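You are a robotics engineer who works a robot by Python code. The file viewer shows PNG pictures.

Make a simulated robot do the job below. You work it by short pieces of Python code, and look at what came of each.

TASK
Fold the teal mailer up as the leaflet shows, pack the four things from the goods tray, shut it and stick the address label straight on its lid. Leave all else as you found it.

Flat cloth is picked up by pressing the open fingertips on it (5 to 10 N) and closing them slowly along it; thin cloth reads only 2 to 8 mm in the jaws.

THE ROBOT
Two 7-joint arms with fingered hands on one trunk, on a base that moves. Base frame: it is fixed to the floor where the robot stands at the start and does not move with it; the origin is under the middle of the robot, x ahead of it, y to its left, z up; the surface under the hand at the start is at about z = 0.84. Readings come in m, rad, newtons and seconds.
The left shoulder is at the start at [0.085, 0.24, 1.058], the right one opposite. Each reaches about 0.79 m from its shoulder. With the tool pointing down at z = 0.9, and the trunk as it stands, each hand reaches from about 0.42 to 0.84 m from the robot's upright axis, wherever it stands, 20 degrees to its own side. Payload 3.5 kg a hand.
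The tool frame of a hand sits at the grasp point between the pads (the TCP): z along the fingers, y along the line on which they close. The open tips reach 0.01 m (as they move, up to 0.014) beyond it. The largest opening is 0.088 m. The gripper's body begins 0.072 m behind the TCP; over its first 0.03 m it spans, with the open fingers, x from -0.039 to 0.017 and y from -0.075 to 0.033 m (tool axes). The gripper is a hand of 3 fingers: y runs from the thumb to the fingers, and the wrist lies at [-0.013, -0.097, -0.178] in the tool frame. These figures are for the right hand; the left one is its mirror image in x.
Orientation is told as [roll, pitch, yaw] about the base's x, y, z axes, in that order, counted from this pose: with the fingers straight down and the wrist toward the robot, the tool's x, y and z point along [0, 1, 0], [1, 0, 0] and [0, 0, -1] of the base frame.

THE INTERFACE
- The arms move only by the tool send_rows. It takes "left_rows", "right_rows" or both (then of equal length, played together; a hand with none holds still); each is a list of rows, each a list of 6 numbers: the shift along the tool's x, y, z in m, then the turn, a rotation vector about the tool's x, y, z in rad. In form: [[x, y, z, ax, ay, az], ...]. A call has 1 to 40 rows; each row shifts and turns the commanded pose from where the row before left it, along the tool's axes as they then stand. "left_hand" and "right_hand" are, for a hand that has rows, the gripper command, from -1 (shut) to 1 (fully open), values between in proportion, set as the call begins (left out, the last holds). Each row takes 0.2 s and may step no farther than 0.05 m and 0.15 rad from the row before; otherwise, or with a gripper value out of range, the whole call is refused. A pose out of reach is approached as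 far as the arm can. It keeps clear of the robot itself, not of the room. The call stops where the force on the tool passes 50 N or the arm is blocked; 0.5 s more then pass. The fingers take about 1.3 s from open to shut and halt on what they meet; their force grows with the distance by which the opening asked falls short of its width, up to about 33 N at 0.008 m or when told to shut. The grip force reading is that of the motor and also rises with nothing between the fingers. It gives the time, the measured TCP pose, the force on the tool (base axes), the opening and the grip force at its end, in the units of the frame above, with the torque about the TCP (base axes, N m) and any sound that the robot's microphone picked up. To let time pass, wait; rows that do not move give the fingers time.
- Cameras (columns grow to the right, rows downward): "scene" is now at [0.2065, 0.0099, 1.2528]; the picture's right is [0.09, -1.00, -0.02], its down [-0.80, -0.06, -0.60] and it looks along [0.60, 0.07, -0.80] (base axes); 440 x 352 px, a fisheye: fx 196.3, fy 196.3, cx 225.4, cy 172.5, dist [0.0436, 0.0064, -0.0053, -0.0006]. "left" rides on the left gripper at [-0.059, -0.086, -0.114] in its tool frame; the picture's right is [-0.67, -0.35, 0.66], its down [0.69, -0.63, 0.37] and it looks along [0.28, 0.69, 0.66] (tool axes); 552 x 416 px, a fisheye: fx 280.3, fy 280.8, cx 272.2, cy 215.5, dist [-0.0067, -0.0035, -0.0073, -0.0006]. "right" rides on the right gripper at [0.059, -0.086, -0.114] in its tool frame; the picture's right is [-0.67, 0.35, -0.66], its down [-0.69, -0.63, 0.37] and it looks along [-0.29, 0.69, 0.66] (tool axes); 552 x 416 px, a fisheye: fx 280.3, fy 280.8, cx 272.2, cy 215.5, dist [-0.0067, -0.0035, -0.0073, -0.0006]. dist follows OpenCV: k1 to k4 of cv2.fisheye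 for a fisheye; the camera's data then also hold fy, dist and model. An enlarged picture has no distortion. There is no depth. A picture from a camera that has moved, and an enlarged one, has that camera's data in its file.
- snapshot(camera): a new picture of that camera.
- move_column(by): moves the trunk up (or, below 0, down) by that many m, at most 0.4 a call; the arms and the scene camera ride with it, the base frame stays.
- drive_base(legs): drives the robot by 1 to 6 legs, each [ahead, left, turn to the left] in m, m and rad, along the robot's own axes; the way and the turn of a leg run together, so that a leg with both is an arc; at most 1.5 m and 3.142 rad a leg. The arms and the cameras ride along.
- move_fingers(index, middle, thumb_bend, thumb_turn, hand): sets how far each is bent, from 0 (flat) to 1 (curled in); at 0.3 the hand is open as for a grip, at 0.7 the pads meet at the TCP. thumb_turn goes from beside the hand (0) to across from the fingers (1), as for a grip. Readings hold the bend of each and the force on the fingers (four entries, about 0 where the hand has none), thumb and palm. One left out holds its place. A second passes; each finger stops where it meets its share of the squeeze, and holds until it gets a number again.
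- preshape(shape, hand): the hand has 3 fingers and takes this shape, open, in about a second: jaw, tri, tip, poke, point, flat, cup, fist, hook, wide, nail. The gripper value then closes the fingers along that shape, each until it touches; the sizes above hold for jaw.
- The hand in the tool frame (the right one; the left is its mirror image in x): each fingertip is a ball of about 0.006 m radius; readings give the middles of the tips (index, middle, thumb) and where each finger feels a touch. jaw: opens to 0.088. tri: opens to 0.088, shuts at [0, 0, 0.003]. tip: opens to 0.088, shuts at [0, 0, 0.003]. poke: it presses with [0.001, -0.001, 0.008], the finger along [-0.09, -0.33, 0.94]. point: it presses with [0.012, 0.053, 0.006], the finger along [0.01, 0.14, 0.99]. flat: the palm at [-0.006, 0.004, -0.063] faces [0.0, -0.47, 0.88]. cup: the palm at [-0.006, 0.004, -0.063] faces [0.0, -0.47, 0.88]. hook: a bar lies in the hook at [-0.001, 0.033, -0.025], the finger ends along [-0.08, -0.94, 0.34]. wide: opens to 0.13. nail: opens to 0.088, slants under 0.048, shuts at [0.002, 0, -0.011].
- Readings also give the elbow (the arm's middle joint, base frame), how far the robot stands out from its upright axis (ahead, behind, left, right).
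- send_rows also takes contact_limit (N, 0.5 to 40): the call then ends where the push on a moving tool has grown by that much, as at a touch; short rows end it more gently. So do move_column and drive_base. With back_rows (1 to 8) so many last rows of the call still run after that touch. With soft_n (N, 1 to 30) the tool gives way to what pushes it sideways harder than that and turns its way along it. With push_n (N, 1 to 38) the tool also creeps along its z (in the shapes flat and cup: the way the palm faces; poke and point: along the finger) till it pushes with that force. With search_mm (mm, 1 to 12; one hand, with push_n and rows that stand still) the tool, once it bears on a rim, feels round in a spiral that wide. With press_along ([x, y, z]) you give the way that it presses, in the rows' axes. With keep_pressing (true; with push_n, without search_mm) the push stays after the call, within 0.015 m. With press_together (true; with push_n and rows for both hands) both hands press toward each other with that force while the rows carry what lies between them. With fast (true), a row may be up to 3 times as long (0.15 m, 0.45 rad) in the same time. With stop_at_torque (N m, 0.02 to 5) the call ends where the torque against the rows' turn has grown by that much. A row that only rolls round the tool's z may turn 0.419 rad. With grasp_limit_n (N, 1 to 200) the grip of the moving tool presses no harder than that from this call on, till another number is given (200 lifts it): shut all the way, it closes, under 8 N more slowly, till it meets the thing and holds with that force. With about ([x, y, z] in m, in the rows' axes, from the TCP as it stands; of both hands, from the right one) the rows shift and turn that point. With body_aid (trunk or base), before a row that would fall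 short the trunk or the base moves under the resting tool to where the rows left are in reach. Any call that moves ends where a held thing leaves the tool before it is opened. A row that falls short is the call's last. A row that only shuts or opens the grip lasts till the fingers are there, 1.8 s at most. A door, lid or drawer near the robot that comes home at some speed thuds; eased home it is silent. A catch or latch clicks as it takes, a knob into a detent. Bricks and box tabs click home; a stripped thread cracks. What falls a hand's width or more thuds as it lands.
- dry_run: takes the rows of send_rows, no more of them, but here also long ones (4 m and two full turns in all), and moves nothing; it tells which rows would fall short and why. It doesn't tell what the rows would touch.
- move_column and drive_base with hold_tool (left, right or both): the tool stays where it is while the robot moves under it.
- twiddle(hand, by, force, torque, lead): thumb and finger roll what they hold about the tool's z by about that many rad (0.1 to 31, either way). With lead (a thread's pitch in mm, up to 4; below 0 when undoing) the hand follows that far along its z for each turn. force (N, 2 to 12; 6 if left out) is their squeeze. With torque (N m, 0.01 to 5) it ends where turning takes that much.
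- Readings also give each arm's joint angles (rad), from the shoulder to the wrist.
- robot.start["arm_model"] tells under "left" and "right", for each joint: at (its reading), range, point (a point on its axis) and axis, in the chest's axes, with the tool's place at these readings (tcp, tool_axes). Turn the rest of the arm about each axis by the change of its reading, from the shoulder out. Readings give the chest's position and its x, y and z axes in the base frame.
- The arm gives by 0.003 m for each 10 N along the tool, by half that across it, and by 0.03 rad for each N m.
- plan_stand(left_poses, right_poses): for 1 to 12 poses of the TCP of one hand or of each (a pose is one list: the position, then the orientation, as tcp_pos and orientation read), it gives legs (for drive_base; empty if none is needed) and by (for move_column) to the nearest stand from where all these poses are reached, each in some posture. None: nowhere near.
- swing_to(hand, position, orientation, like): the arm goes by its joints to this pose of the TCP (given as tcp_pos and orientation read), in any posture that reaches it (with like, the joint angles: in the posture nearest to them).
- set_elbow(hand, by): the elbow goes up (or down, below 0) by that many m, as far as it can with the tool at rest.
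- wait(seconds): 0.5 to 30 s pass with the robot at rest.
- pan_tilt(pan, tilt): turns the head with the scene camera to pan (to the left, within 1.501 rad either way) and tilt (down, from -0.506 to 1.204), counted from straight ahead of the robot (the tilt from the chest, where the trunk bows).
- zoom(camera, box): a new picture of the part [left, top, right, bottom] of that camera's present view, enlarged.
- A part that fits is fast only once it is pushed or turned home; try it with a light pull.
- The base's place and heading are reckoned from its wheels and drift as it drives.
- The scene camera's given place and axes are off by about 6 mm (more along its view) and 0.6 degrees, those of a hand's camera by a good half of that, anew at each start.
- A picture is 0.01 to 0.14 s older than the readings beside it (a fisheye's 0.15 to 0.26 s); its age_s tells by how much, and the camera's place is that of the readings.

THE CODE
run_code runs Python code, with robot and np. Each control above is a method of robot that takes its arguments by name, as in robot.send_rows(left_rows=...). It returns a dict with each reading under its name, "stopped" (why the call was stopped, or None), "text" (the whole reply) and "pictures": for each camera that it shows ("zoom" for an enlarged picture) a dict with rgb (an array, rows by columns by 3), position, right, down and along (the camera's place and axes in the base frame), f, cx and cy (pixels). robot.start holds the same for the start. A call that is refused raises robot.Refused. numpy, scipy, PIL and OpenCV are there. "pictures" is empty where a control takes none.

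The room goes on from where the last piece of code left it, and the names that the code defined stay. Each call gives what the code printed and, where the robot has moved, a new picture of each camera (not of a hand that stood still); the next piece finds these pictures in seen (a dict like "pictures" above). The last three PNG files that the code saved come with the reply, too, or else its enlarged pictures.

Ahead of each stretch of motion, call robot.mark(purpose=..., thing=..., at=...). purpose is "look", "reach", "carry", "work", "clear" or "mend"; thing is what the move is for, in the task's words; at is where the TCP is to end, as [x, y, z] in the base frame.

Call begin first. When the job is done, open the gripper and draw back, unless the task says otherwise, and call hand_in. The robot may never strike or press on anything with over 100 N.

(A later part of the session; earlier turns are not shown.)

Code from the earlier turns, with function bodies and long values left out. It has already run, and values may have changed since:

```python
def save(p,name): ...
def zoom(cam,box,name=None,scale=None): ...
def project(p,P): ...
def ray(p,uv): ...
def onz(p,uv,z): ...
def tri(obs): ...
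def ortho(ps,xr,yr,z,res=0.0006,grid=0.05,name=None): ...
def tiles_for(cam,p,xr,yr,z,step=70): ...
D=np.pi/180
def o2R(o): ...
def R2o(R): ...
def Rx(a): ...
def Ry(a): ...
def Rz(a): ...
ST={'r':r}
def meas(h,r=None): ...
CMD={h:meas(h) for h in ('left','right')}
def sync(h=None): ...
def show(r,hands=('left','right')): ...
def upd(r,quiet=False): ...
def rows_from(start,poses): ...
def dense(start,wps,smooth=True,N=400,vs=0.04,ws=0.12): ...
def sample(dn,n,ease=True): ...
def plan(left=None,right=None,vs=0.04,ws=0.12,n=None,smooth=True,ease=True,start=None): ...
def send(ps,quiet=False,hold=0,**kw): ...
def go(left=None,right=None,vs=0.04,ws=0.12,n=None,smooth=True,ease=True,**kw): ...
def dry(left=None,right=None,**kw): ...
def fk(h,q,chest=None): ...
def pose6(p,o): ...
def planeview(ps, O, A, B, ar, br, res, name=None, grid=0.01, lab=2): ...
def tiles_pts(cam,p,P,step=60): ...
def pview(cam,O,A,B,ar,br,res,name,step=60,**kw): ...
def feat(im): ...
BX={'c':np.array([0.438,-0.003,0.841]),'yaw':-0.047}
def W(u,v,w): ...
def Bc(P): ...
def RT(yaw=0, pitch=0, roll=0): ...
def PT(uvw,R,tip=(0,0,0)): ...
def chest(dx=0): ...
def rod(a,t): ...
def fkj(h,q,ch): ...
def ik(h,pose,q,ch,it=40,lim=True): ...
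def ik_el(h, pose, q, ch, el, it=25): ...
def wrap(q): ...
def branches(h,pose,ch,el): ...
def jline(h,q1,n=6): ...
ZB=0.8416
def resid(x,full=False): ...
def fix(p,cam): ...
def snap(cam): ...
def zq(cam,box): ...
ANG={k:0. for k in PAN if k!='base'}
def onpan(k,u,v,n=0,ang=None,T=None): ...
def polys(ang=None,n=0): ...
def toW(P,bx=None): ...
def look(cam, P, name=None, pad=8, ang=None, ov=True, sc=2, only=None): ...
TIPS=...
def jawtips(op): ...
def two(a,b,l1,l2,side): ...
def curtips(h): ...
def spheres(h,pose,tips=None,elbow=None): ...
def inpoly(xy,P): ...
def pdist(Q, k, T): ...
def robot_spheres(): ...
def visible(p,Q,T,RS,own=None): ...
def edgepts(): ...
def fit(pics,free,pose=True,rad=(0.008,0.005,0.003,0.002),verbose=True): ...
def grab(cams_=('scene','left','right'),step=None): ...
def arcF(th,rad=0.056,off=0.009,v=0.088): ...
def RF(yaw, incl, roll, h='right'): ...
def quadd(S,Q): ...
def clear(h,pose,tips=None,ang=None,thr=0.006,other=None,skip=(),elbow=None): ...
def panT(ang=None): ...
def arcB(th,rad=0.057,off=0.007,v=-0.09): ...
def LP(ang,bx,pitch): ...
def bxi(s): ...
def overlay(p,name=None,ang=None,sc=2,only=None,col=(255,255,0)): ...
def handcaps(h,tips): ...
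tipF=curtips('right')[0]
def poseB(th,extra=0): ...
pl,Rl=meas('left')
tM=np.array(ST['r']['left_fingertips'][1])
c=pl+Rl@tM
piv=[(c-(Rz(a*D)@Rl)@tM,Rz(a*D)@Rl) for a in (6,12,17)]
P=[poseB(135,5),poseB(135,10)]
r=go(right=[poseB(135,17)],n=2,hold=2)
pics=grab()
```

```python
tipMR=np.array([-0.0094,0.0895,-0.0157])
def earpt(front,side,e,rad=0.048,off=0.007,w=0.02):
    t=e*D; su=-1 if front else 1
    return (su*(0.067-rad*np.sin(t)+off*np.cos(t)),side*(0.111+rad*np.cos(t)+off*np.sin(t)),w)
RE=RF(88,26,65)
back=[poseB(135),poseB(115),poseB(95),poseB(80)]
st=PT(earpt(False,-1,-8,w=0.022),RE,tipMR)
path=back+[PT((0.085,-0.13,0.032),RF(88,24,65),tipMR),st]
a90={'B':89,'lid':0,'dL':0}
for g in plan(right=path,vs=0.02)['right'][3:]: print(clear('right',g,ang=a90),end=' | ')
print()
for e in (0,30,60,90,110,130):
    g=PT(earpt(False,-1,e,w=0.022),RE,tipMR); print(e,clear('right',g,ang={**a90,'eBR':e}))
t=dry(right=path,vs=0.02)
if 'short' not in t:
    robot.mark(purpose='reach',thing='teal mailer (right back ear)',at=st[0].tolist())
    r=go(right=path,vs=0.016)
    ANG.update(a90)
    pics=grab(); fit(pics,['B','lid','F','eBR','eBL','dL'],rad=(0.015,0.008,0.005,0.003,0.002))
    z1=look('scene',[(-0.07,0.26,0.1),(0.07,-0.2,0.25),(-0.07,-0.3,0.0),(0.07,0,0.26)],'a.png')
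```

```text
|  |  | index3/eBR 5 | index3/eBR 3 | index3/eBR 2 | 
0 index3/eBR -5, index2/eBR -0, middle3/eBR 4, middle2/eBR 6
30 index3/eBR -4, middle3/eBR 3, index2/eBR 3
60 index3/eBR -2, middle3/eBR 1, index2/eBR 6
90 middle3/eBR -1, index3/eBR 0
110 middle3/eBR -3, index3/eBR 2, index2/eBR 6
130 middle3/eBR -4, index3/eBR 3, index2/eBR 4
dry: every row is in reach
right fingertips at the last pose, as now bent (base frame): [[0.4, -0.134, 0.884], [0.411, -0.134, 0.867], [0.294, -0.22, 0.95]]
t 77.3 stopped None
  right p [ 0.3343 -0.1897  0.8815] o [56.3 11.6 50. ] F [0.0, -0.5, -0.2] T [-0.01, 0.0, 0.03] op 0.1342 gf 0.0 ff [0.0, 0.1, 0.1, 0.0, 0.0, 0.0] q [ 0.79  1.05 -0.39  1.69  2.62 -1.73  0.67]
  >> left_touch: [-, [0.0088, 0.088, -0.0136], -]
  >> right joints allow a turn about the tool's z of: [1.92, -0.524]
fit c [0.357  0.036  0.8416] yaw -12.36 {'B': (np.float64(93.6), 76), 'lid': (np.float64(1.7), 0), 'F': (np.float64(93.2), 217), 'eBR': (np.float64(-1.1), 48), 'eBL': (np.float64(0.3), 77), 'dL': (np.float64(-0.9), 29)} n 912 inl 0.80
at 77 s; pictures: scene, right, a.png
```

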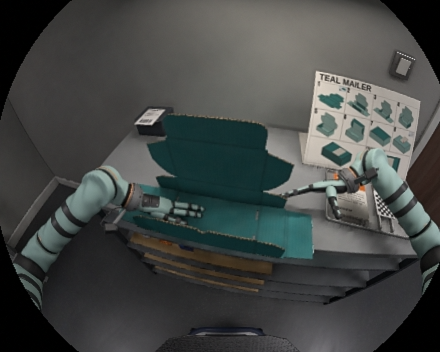

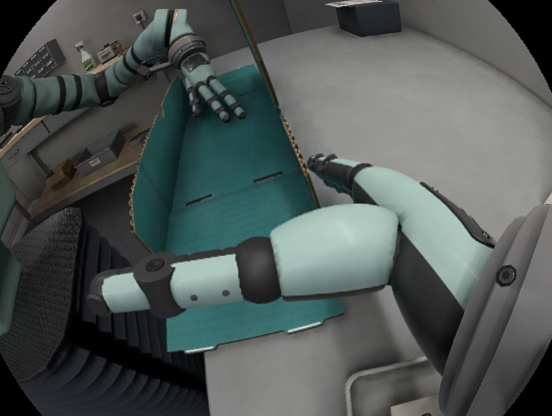

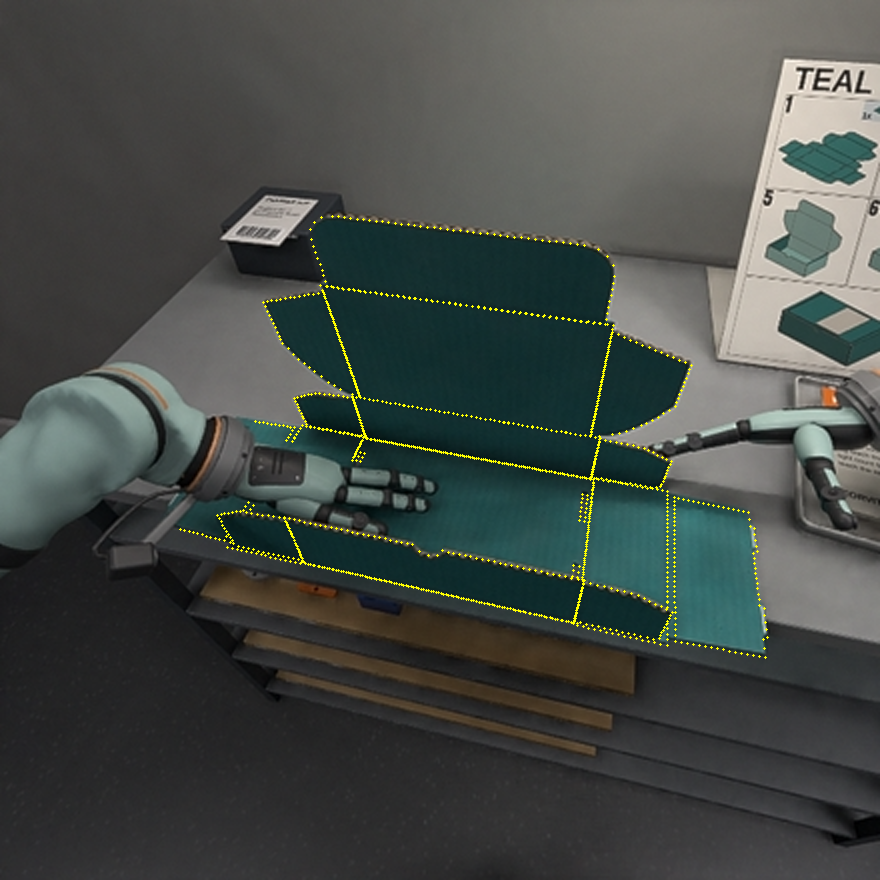

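```python
P=[PT(earpt(False,-1,e,w=0.021,rad=0.049),RE,tipMR) for e in (10,30,50,70,90,108,126)]
t=dry(right=P,vs=0.015)
robot.mark(purpose='work',thing='teal mailer (fold right back ear in)',at=P[-1][0].tolist())
r=go(right=P,vs=0.013,hold=2)
ANG['eBR']=128
pics=grab(); fit(pics,['B','lid','eBR'],rad=(0.015,0.008,0.005,0.003,0.002))
overlay(snap('right'),'b.png')
z1=look('scene',[(-0.07,0.0,0.0),(0.07,-0.2,0.1),(-0.07,-0.2,0.0),(0.07,0,0.1)],'a.png')
```

```text
dry: every row is in reach
right fingertips at the last pose, as now bent (base frame): [[0.354, -0.053, 0.883], [0.364, -0.054, 0.864], [0.251, -0.14, 0.949]]
t 80.4 stopped None
  right p [ 0.2941 -0.1106  0.8828] o [56.  11.1 48.4] F [4.9, -6.8, 2.3] T [0.07, -0.16, -0.75] op 0.1374 gf 4.1 ff [5.7, 2.4, 0.0, 0.0, 0.0, 0.0] q [ 0.77  0.97 -0.43  1.95  2.37 -1.5   0.83]
  >> left_touch: [-, [0.007, 0.0863, -0.012], -]
  >> right_touch: [[0.0075, 0.0821, -0.0189], [-0.0088, 0.0885, -0.0137], -]
  >> right joints allow a turn about the tool's z of: [1.92, -0.873]
  off right [ 0.0037 -0.0004  0.0024] 0.03
fit c [0.3614 0.0393 0.8416] yaw -13.58 {'B': (np.float64(104.8), 12), 'lid': (np.float64(-10.0), 0), 'eBR': (np.float64(133.7), 7)} n 257 inl 0.72
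at 80 s; pictures: scene, right, left, b.png, a.png
```

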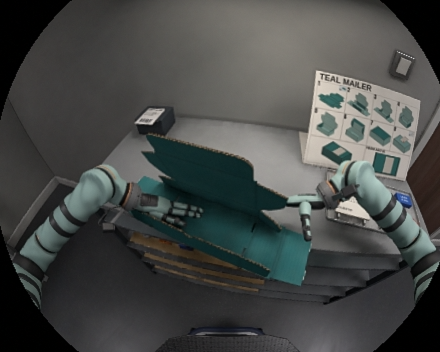

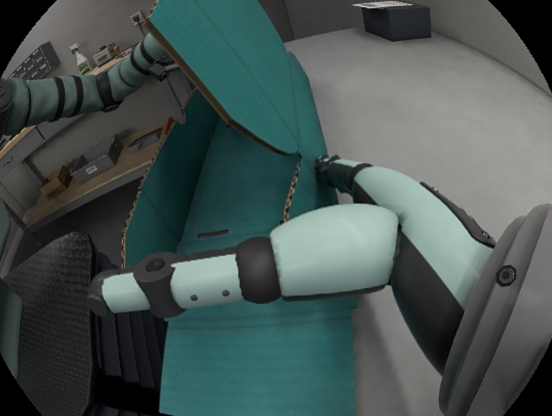

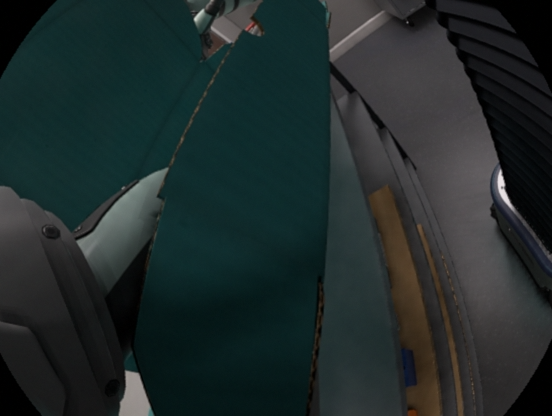

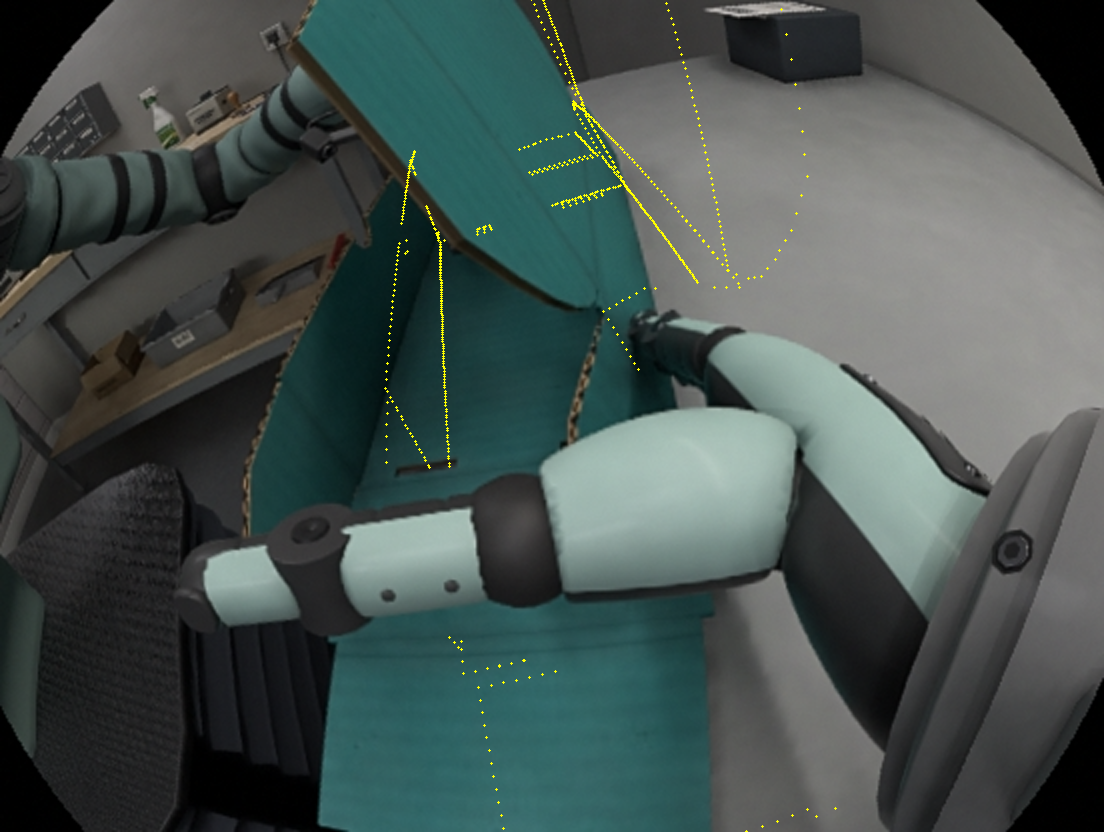

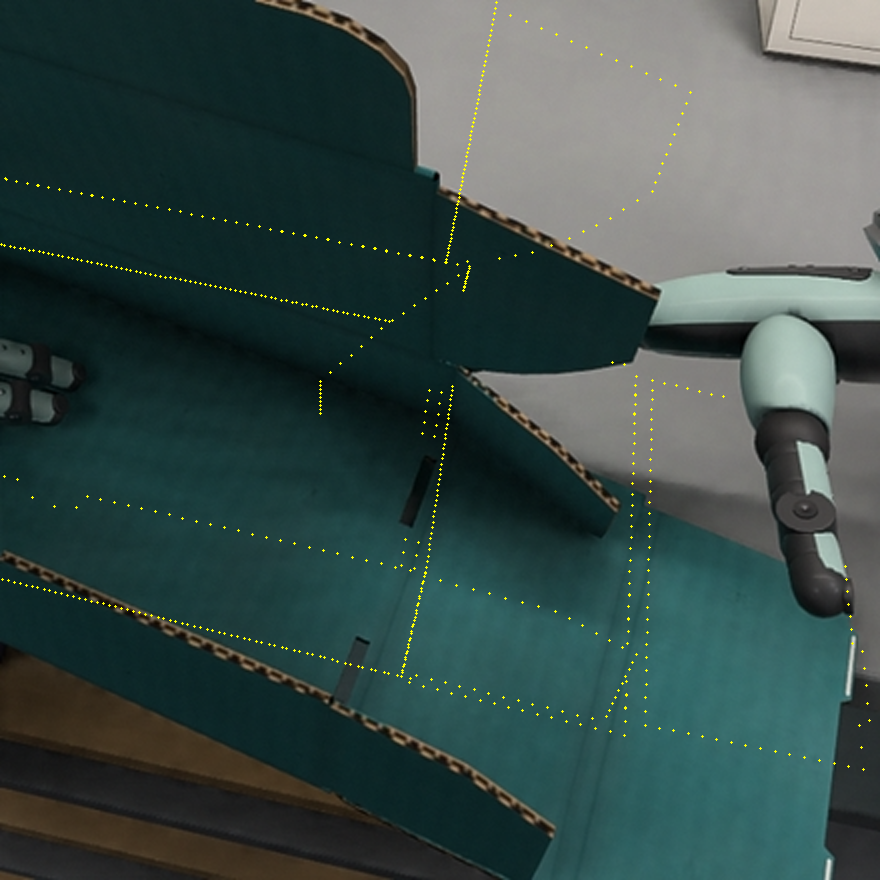

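```python
BX['yaw']=-25*D; c0=meas('left')[0]+meas('left')[1]@np.array(ST['r']['left_fingertips'][1]); BX['c']=np.r_[(c0-Rz(BX['yaw'])@[0.022,0.030,0])[:2],ZB]
ANG.update(B=118,lid=0,eBR=15)
pics=grab(); fit(pics,['B','lid','eBR','oR','F','_tilt','_roll','_lift'],rad=(0.03,0.02,0.012,0.008,0.005,0.003,0.002))
show(ST['r'])
print('right tip',Bc(meas('right')[0]+meas('right')[1]@tipMR),clear('right',meas('right')),'L',clear('left',meas('left')))
overlay(snap('right'),'b.png')
z1=look('scene',[(-0.07,0.26,0.0),(0.07,-0.26,0.1),(-0.07,-0.26,0.0),(0.07,0,0.2)],'a.png')
```

```text
fit c [0.3422 0.0498 0.8416] yaw -23.95 {'B': (np.float64(105.9), 65), 'lid': (np.float64(14.1), 0), 'eBR': (np.float64(19.6), 38), 'oR': (np.float64(-1.6), 27), 'F': (np.float64(92.7), 181), '_tilt': (np.float64(-0.8), 0), '_roll': (np.float64(-0.7), 0), '_lift': (np.float64(1.8), 0)} n 669 inl 0.83
t 80.4 stopped None
  left p [0.3587 0.1458 0.8188] o [  1.8  -8.8 -80.8] F [-9.0, 7.4, 16.9] T [-1.54, -0.52, -0.64] op 0.0001 gf 0.1 ff [0.0, 16.9, 0.1, 0.0, 0.1, 0.0] q [ 0.73  0.96 -0.43  1.99  1.94 -1.38 -0.23]
  right p [ 0.2941 -0.1106  0.8828] o [56.  11.1 48.4] F [4.9, -6.8, 2.3] T [0.07, -0.16, -0.75] op 0.1374 gf 4.1 ff [5.7, 2.4, 0.0, 0.0, 0.0, 0.0] q [ 0.77  0.97 -0.43  1.95  2.37 -1.5   0.83]
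  >> left_touch: [-, [0.007, 0.0863, -0.012], -]
  >> right_touch: [[0.0075, 0.0821, -0.0189], [-0.0088, 0.0885, -0.0137], -]
  >> right joints allow a turn about the tool's z of: [1.92, -0.873]
right tip [ 0.0653 -0.0878  0.025 ] index3/B -1, middle3/B 0 L middle3/base -4, middle3/table 0, index3/base 1, flange/eFL 3, palm/eFL 3, thumb0/eFL 3, thumb0/F 3
at 80 s; pictures: b.png, a.png
```

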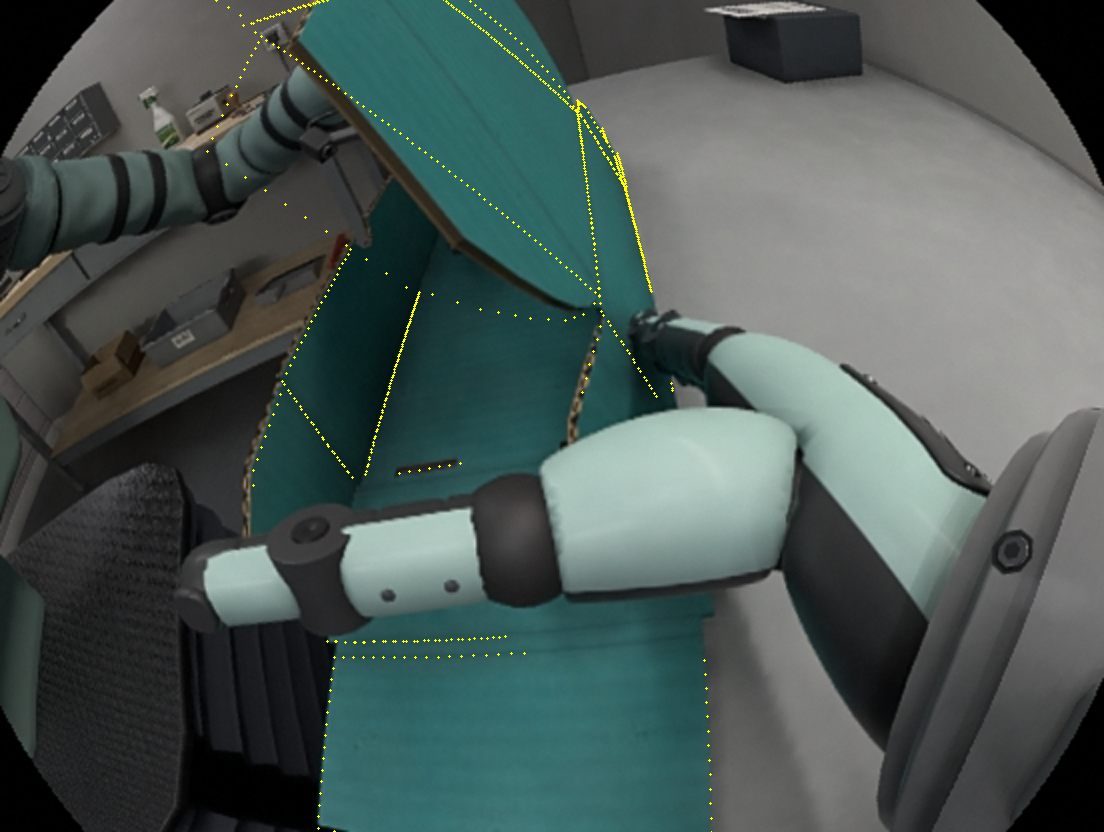

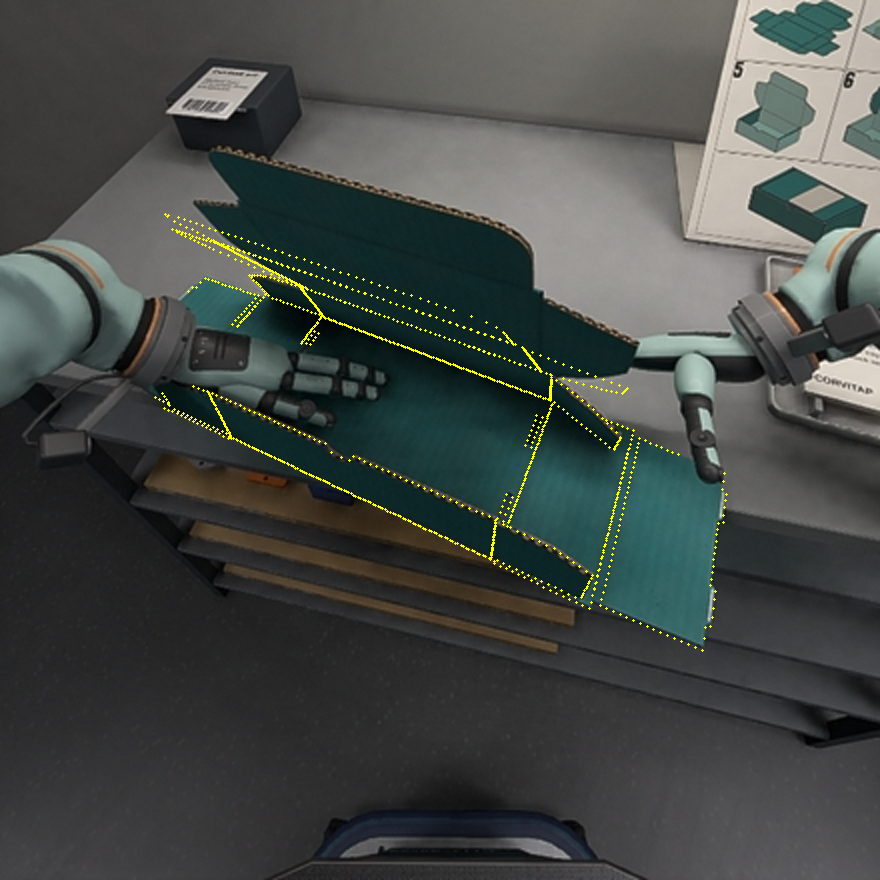

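```python
sync('right'); ANG.update(lid=0,_tilt=0,_roll=0,_lift=0,oR=0)
pr,Rr=meas('right'); tp=Bc(pr+Rr@tipMR); print(tp)
out=[PT((0.09,-0.092,0.027),Rr,tipMR),PT((0.088,-0.16,0.035),Rr,tipMR),PT((0.07,-0.205,0.05),RF(98,30,55),tipMR)]
rest={'B':93,'eBR':3}
for g in plan(right=out,vs=0.02)['right']: print(clear('right',g,ang=rest),end=' | ')
t=dry(right=out,vs=0.02)
RP=RF(98,36,0)
nxt=[PT((0.04,-0.19,0.04),RF(98,33,25),tipMR),PT((0.04,-0.14,0.018),RP,tipMR)]
for g in plan(right=nxt,start={'right':out[-1]},vs=0.02)['right']: print(clear('right',g,TIPS['flat'],ang=rest),end=' | ')
t+=dry(right=out+nxt,vs=0.03)
if 'short' not in t:
    robot.mark(purpose='mend',thing='teal mailer (turned askew)',at=nxt[-1][0].tolist())
    r=go(right=out,vs=0.02,quiet=True)
    r=upd(robot.preshape(shape='flat',hand='right'),True); sync('right')
    ANG.update(rest)
    pics=grab(); fit(pics,['B','lid','eBR','F'],rad=(0.015,0.008,0.005,0.003,0.002))
    show(r); print(r['right_fingertips'])
    z1=look('scene',[(-0.07,0.26,0.0),(0.07,-0.26,0.1),(-0.07,-0.26,0.0),(0.07,0,0.25)],'a.png')
```

```text
[ 0.0653 -0.0878  0.025 ]
index3/B 1 |  |  |  |  |  |  |  |  | dry: every row is in reach
right fingertips at the last pose, as now bent (base frame): [[0.317, -0.163, 0.906], [0.325, -0.165, 0.89], [0.207, -0.249, 0.971]]
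 |  |  |  |  |  |  |  |  |  | dry: every row is in reach
right fingertips at the last pose, as now bent (base frame): [[0.303, -0.095, 0.865], [0.32, -0.093, 0.859], [0.22, -0.222, 0.885]]
  off right [ 0.0013 -0.0007 -0.0013] 0.03
fit c [0.3506 0.0479 0.8416] yaw -25.06 {'B': (np.float64(93.5), 73), 'lid': (np.float64(1.6), 0), 'eBR': (np.float64(6.6), 36), 'F': (np.float64(82.0), 207)} n 829 inl 0.81
t 84.3 stopped None
  left p [0.3614 0.1449 0.815 ] o [  1.3  -8.5 -79.5] F [2.9, 1.1, 19.0] T [-1.42, -0.32, 0.23] op 0.0806 gf 0.0 ff [1.9, 15.5, 0.0, 0.1, 0.0, 0.0] q [ 0.73  0.96 -0.44  1.98  1.91 -1.37 -0.21]
  right p [ 0.2549 -0.2242  0.9049] o [46.8 12.4 52.5] F [-0.6, -0.1, 0.3] T [0.01, 0.02, -0.02] op 0.0 gf 0.0 ff [0.1, 0.0, 0.0, 0.0, 0.0, 0.1] q [ 0.55  1.29 -0.18  2.03  2.64 -1.68  0.65]
  >> left_touch: [[-0.0101, 0.0803, -0.0164], [0.0104, 0.0887, -0.013], -]
[[0.0097, 0.0817, -0.0208], [-0.0092, 0.0887, -0.0161], [0.0388, 0.045, -0.0404]]
at 84 s; pictures: scene, right, left, a.png
```

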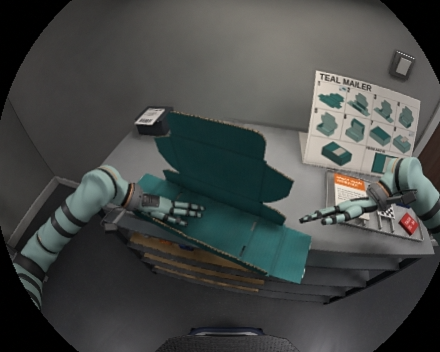

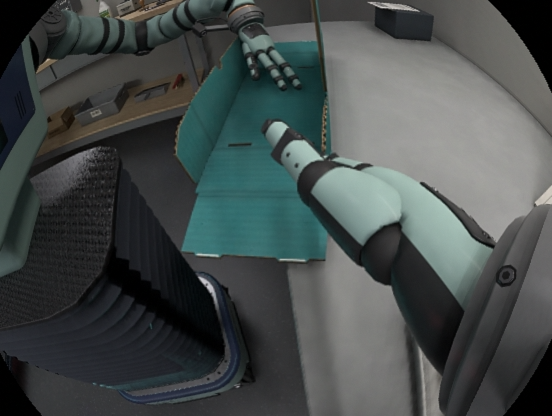

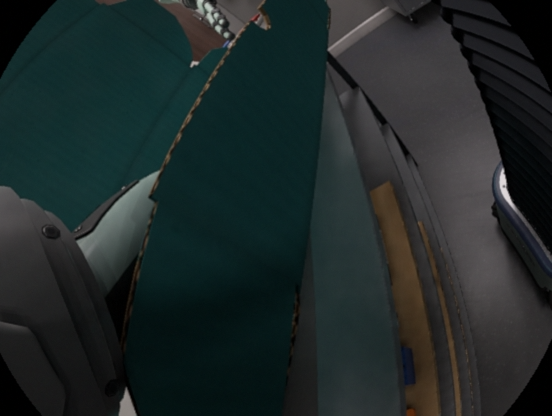

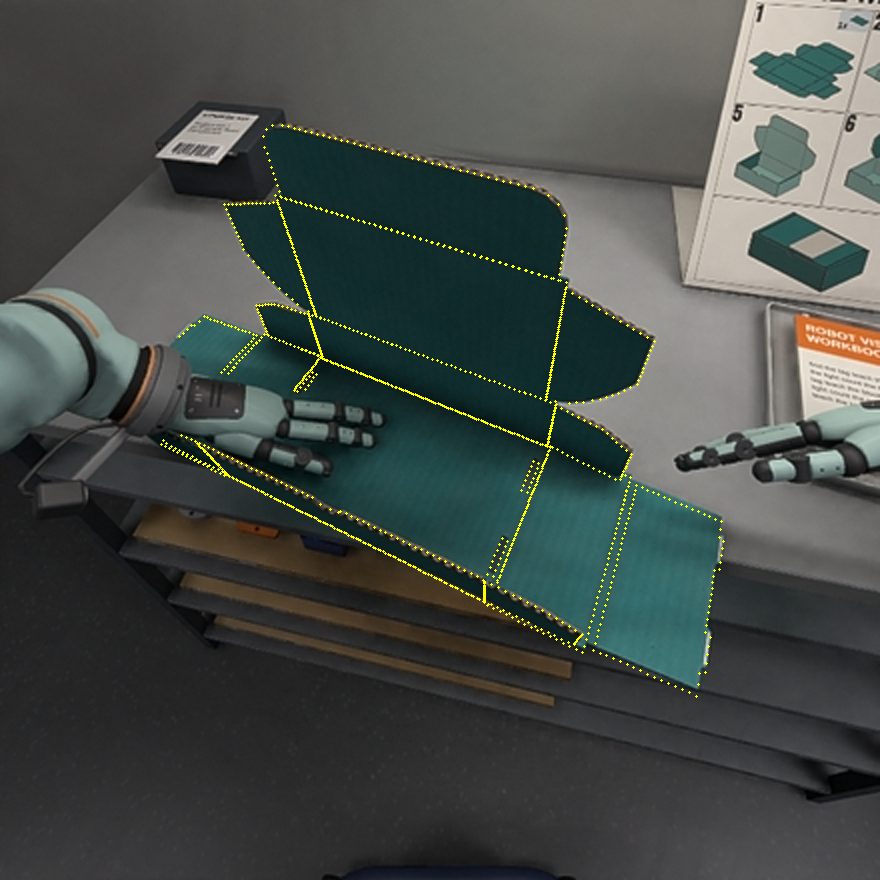

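```python
tipMR=np.array([-0.0092,0.0885,-0.0155])
RP=RF(100,36,0)
nxt=[PT((0.042,-0.19,0.036),RF(100,33,25),tipMR),PT((0.042,-0.142,0.014),RP,tipMR)]
r=go(right=nxt,vs=0.025,quiet=True)
r=go(right=[PT((0.042,-0.14,0.0),RP,tipMR)],n=4,ease=False,contact_limit=3)
sync()
pl,Rl=meas('left'); tM=np.array(ST['r']['left_fingertips'][1]); cl=Bc(pl+Rl@tM)
pr,Rr=meas('right'); tR=np.array(ST['r']['right_fingertips'][1]); cr=Bc(pr+Rr@tR); print(cl,cr)
BX0={'c':BX['c'].copy(),'yaw':BX['yaw']}; BXT={'c':np.array([0.361,0.038,ZB]),'yaw':-11.3*D}
LL=[];RR=[]
for s in np.linspace(0,1,7)[1:]:
    b=bxi(s); LL.append((toW(cl,b)-Rl@tM,Rl)); R2=Rz(5*D*s)@Rr; RR.append((toW(cr,b)-R2@tR,R2))
t=dry(left=LL,right=RR)
robot.mark(purpose='mend',thing='teal mailer (turn it straight)',at=RR[-1][0].tolist())
ps={'left':[CMD['left']]*3+LL,'right':[CMD['right']]*3+RR}
r=send(ps,push_n=6,keep_pressing=True,press_along=[0,0,1])
BX.update({'c':BXT['c'].copy(),'yaw':BXT['yaw']}); ANG['F']=92
pics=grab(); fit(pics,['B','lid','eBR','F'],rad=(0.02,0.012,0.008,0.005,0.003,0.002))
z1=look('scene',[(-0.07,0.26,0.0),(0.07,-0.26,0.1),(-0.07,-0.26,0.0),(0.07,0,0.25)],'a.png')
```

```text
t 88.2 stopped stopped in row 4 (right hand): the force on the tool changed by as much as was asked; the commanded pose now lies on the row's line, as far along as the tool got
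  right p [ 0.2973 -0.181   0.8433] o [-0.3  7.7 74.9] F [0.2, -0.3, 1.1] T [0.14, -0.09, 0.02] op 0.0 gf 0.0 ff [0.0, 1.7, 0.1, 0.0, 0.0, 0.0] q [ 0.7   1.   -0.32  2.26  1.96 -1.82  0.32]
  >> left_touch: [-, [0.0091, 0.0886, -0.0137], -]
  >> right_touch: [-, [-0.0093, 0.09, -0.0119], -]
  >> right joints allow a turn about the tool's z of: [0.873, -1.571]
  >> stopped in row 4 (right hand): the force on the tool changed by as much as was asked; the commanded pose now lies on the row's line, as far along as the tool got
[0.0262 0.0284 0.005 ] [ 0.0415 -0.1387  0.0062]
dry: every row is in reach
left fingertips at the last pose, as now bent (base frame): [[0.37, 0.065, 0.835], [0.39, 0.059, 0.833], [0.34, 0.095, 0.85]]
right fingertips at the last pose, as now bent (base frame): [[0.354, -0.11, 0.852], [0.374, -0.106, 0.847], [0.325, -0.136, 0.875]]
t 90.7 stopped None
  left p [0.364  0.1453 0.8227] o [  1.3  -7.1 -79.8] F [0.7, -1.0, 6.5] T [-0.55, -0.13, 0.04] op 0.0807 gf 0.1 ff [0.1, 7.6, 0.0, 0.0, 0.0, 0.1] q [ 0.78  0.96 -0.46  1.97  1.92 -1.4  -0.18]
  right p [ 0.3489 -0.1924  0.84  ] o [-0.1  7.  80.6] F [-4.2, 2.6, 5.3] T [0.47, -0.13, 0.38] op 0.0 gf 0.0 ff [0.1, 6.6, 0.0, 0.1, 0.0, 0.0] q [ 0.79  0.95 -0.34  2.01  2.04 -1.86  0.09]
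  >> left_touch: [-, [0.0089, 0.0853, -0.0101], -]
  >> right_touch: [-, [-0.0087, 0.0912, -0.0148], -]
  >> left joints allow a turn about the tool's z of: [4.014, -1.92]
  >> right joints allow a turn about the tool's z of: [1.92, -1.396]
fit c [0.3539 0.0465 0.8416] yaw -20.35 {'B': (np.float64(86.6), 73), 'lid': (np.float64(1.0), 0), 'eBR': (np.float64(-13.5), 23), 'F': (np.float64(80.9), 153)} n 848 inl 0.78
at 91 s; pictures: scene, right, left, a.png
```

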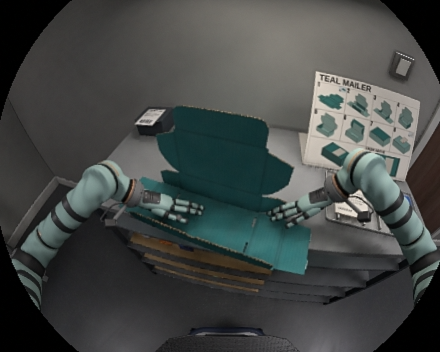

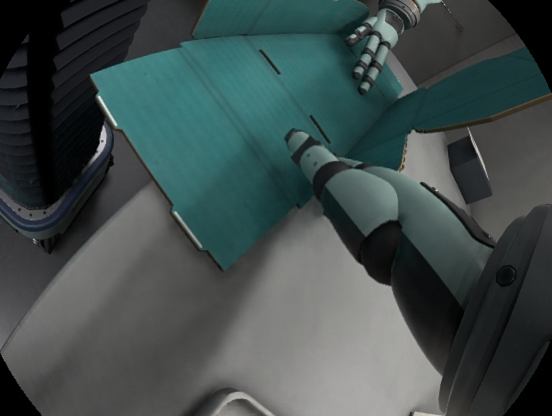

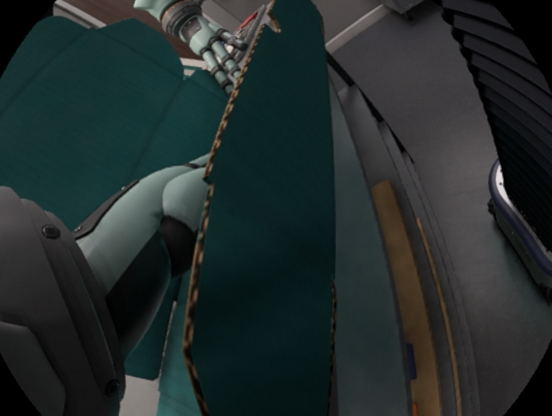

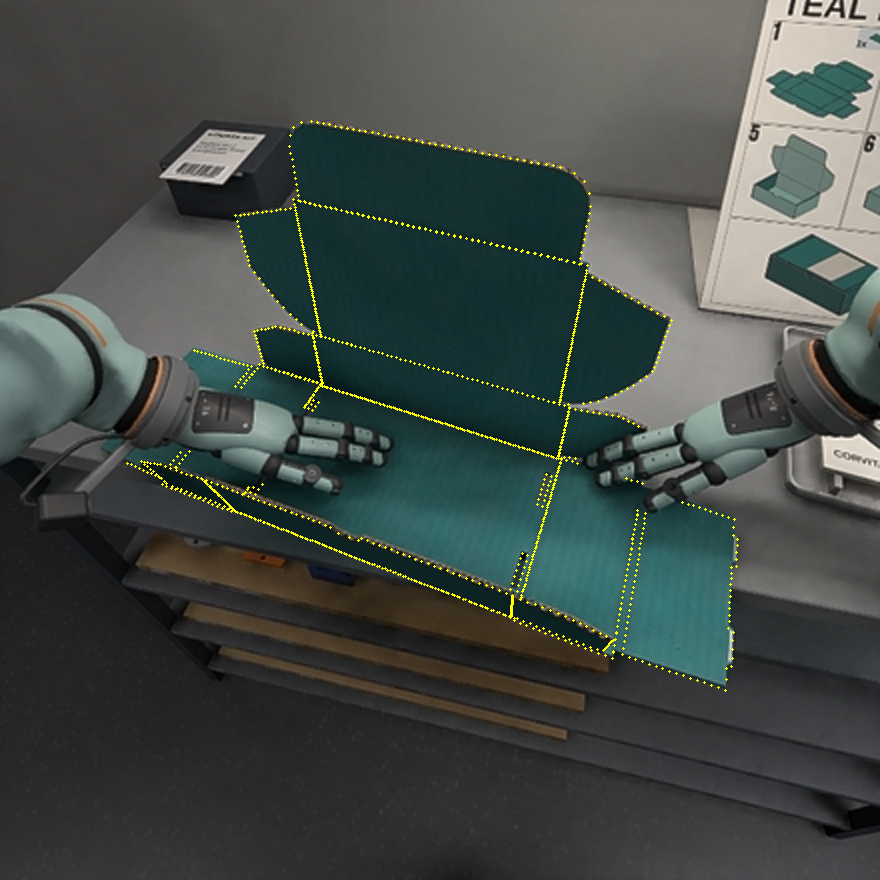

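```python
fit(pics,['B','lid','eBR','F','eFL','eFR','_tilt','_roll','_lift'])
print('L',clear('left',meas('left'),thr=0.012),'\nR',clear('right',meas('right'),thr=0.012))
z1=look('scene',[(-0.09,0.26,0.0),(0.03,0.0,0.1),(-0.09,0.0,0.0),(0.0,0.26,0.12)],'a.png')
overlay(snap('left'),'b.png');overlay(snap('right'),'c.png');
```

```text
fit c [0.3539 0.0465 0.8416] yaw -20.35 {'B': (np.float64(85.8), 73), 'lid': (np.float64(0.6), 0), 'eBR': (np.float64(-13.0), 24), 'F': (np.float64(84.3), 162), 'eFL': (np.float64(-1.8), 54), 'eFR': (np.float64(-1.6), 47), '_tilt': (np.float64(-1.0), 0), '_roll': (np.float64(0.0), 0), '_lift': (np.float64(-1.8), 0)} n 885 inl 0.82
L middle3/base -2, middle3/table -0, index3/base 6, index3/table 8, middle2/base 9, middle2/table 10 
R middle1/eBR -6, middle2/eBR -6, middle3/eBR -5, middle3/oR -1, middle3/table 1, index3/oR 2, index3/table 5
at 91 s; pictures: a.png, b.png, c.png
```

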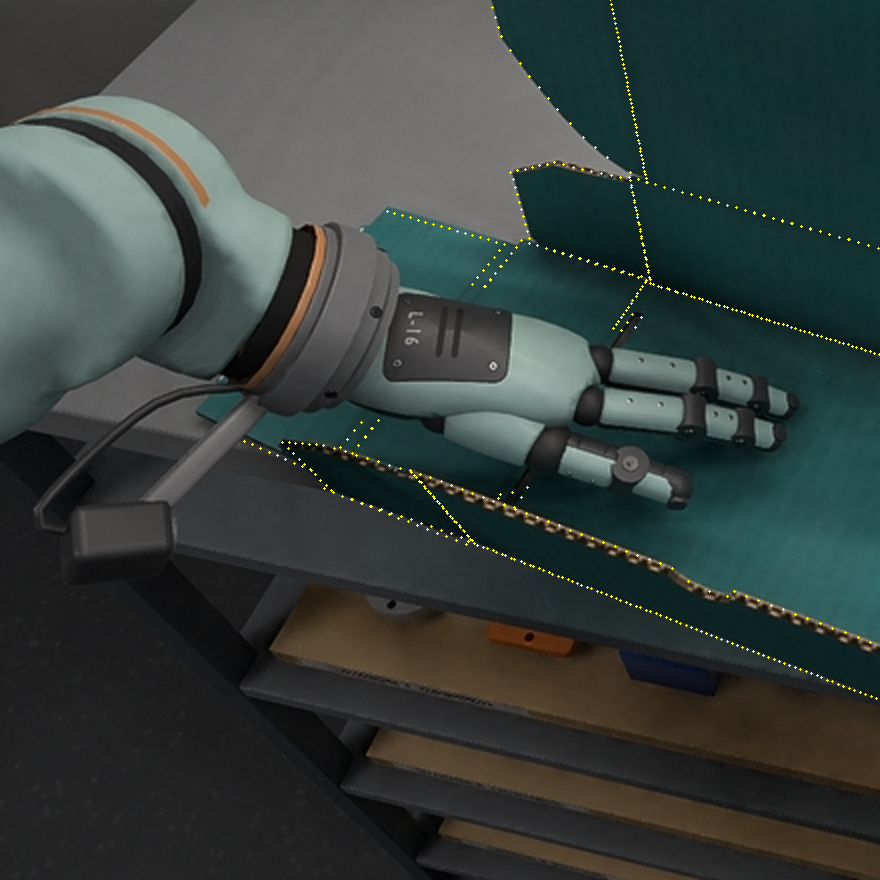

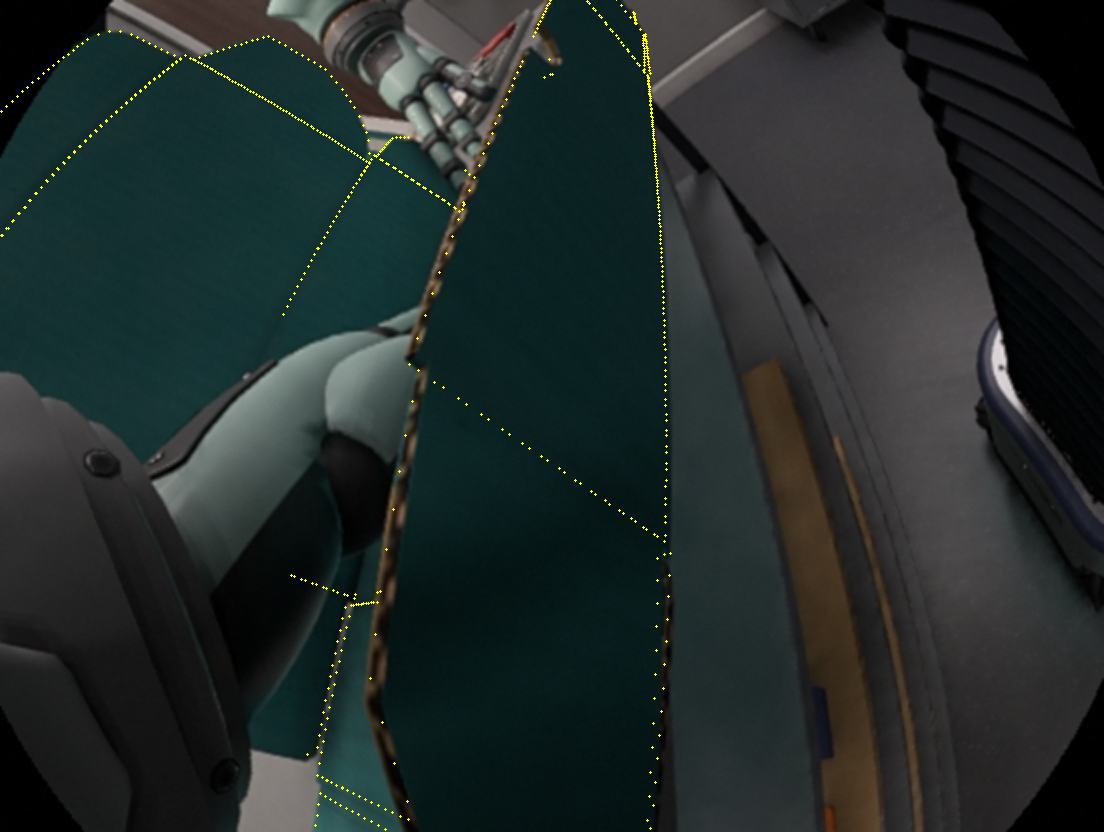

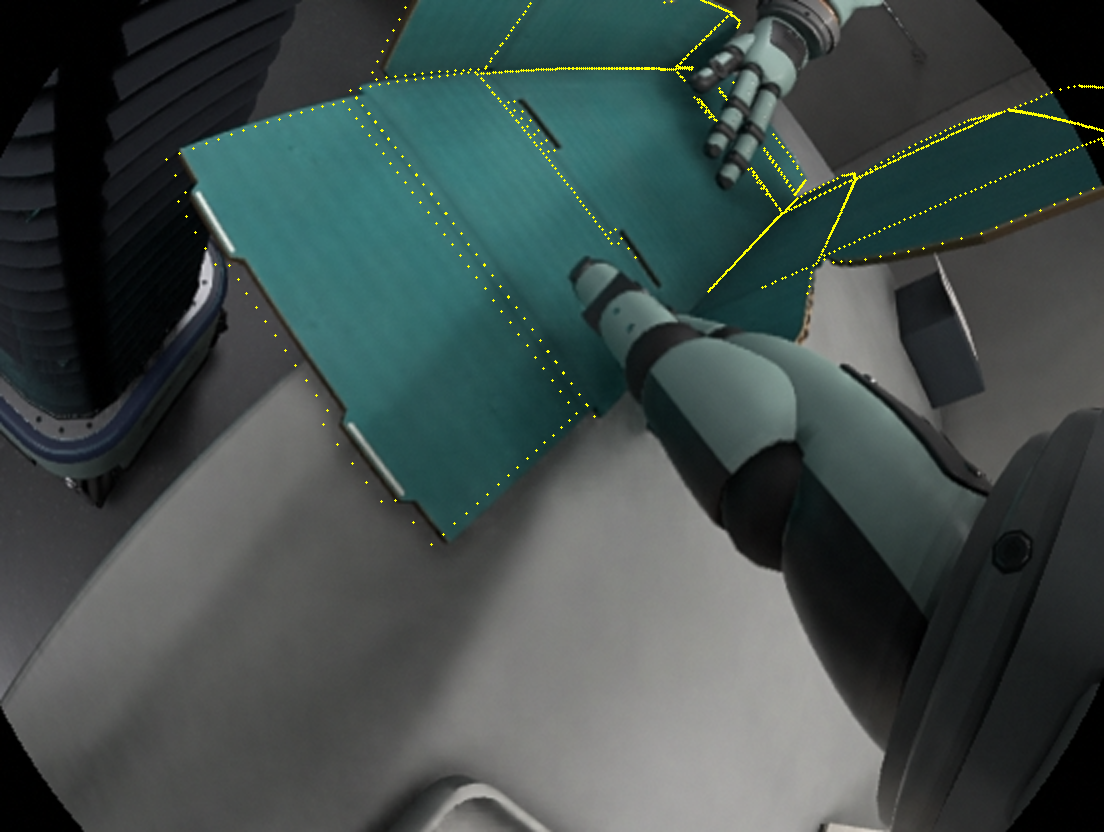

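```python
ANG.update(_tilt=0,_roll=0,_lift=0,F=83,eFL=0,eFR=0,B=87)
sync()
r=go(left=[CMD['left']],n=3,push_n=3.5,keep_pressing=True,press_along=[0,0,1],quiet=True)
sync()
pl,Rl=meas('left'); tM=np.array(ST['r']['left_fingertips'][1]); cl=Bc(pl+Rl@tM); cw=W(*cl)
pr,Rr=meas('right'); cr=Bc(pr+Rr@tipMR); print(cl,cr,R2o(Rr)/D)
R1=RF(84,36,0); q=np.array([0.0595,-0.098,0.0095])
RR=[PT((0.052,-0.122,0.0105),RF(93,36,0),tipMR),PT(q-[0.003,0,0],R1,tipMR)]
p1=W(*q)
for a in (3,6,10):
    R2=Rz(a*D)@R1; RR.append((cw+Rz(a*D)@(p1-cw)+[0,0,0]-R2@tipMR,R2))
print([clear('right',g,ang={'eBR':3}) for g in RR[:2]])
t=dry(right=RR,vs=0.012)
robot.mark(purpose='mend',thing='teal mailer (turn it straight)',at=RR[-1][0].tolist())
r=go(right=RR,vs=0.012); show(r,['left'])
BX['yaw']+=8*D; BX['c']=np.r_[(cw-Rz(BX['yaw'])@cl)[:2],ZB]; ANG['eBR']=0
pics=grab(); fit(pics,['B','lid','eBR','F'],rad=(0.02,0.012,0.008,0.005,0.003,0.002))
z1=look('scene',[(-0.07,0.26,0.0),(0.07,-0.26,0.1),(-0.07,-0.26,0.0),(0.07,0,0.25)],'a.png')
```

```text
[0.0267 0.0268 0.0045] [ 0.0709 -0.1356  0.0033] [-0.0573  6.9328 80.5579]
['middle1/eBR 2, middle2/eBR 4, middle3/oR 5', 'middle3/B 3, middle2/B 4, middle1/eBR 4, middle2/eBR 4, middle3/base 4, middle3/eBR 5, middle3/table 6']
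dry: every row is in reach
right fingertips at the last pose, as now bent (base frame): [[0.38, -0.069, 0.853], [0.401, -0.068, 0.848], [0.348, -0.092, 0.877]]
t 94.7 stopped None
  right p [ 0.3644 -0.1521  0.8445] o [-0.1  8.8 73.2] F [-0.8, 1.6, 1.1] T [0.09, -0.05, 0.11] op 0.0 gf 0.1 ff [0.0, 2.1, 0.0, 0.0, 0.1, 0.0] q [ 0.92  0.89 -0.46  2.    1.92 -1.84  0.31]
  >> left_touch: [-, [0.009, 0.0884, -0.0121], -]
  >> right_touch: [-, [-0.0091, 0.0895, -0.0156], -]
  >> right joints allow a turn about the tool's z of: [1.745, -1.396]
  off right [ 0.0004 -0.0022 -0.0034] 0.018
t 94.7 stopped None
  left p [0.3645 0.1457 0.8205] o [  1.1  -6.2 -79.8] F [0.8, 0.3, 3.4] T [-0.25, -0.03, 0.09] op 0.0807 gf 0.0 ff [0.1, 3.0, 0.0, 0.1, 0.0, 0.1] q [ 0.78  0.97 -0.47  1.97  1.92 -1.41 -0.17]
  >> left_touch: [-, [0.009, 0.0884, -0.0121], -]
  >> right_touch: [-, [-0.0091, 0.0895, -0.0156], -]
  >> right joints allow a turn about the tool's z of: [1.745, -1.396]
fit c [0.3607 0.0459 0.8416] yaw -13.45 {'B': (np.float64(85.3), 74), 'lid': (np.float64(0.3), 0), 'eBR': (np.float64(-4.1), 16), 'F': (np.float64(80.3), 165)} n 874 inl 0.82
at 95 s; pictures: scene, right, a.png
```

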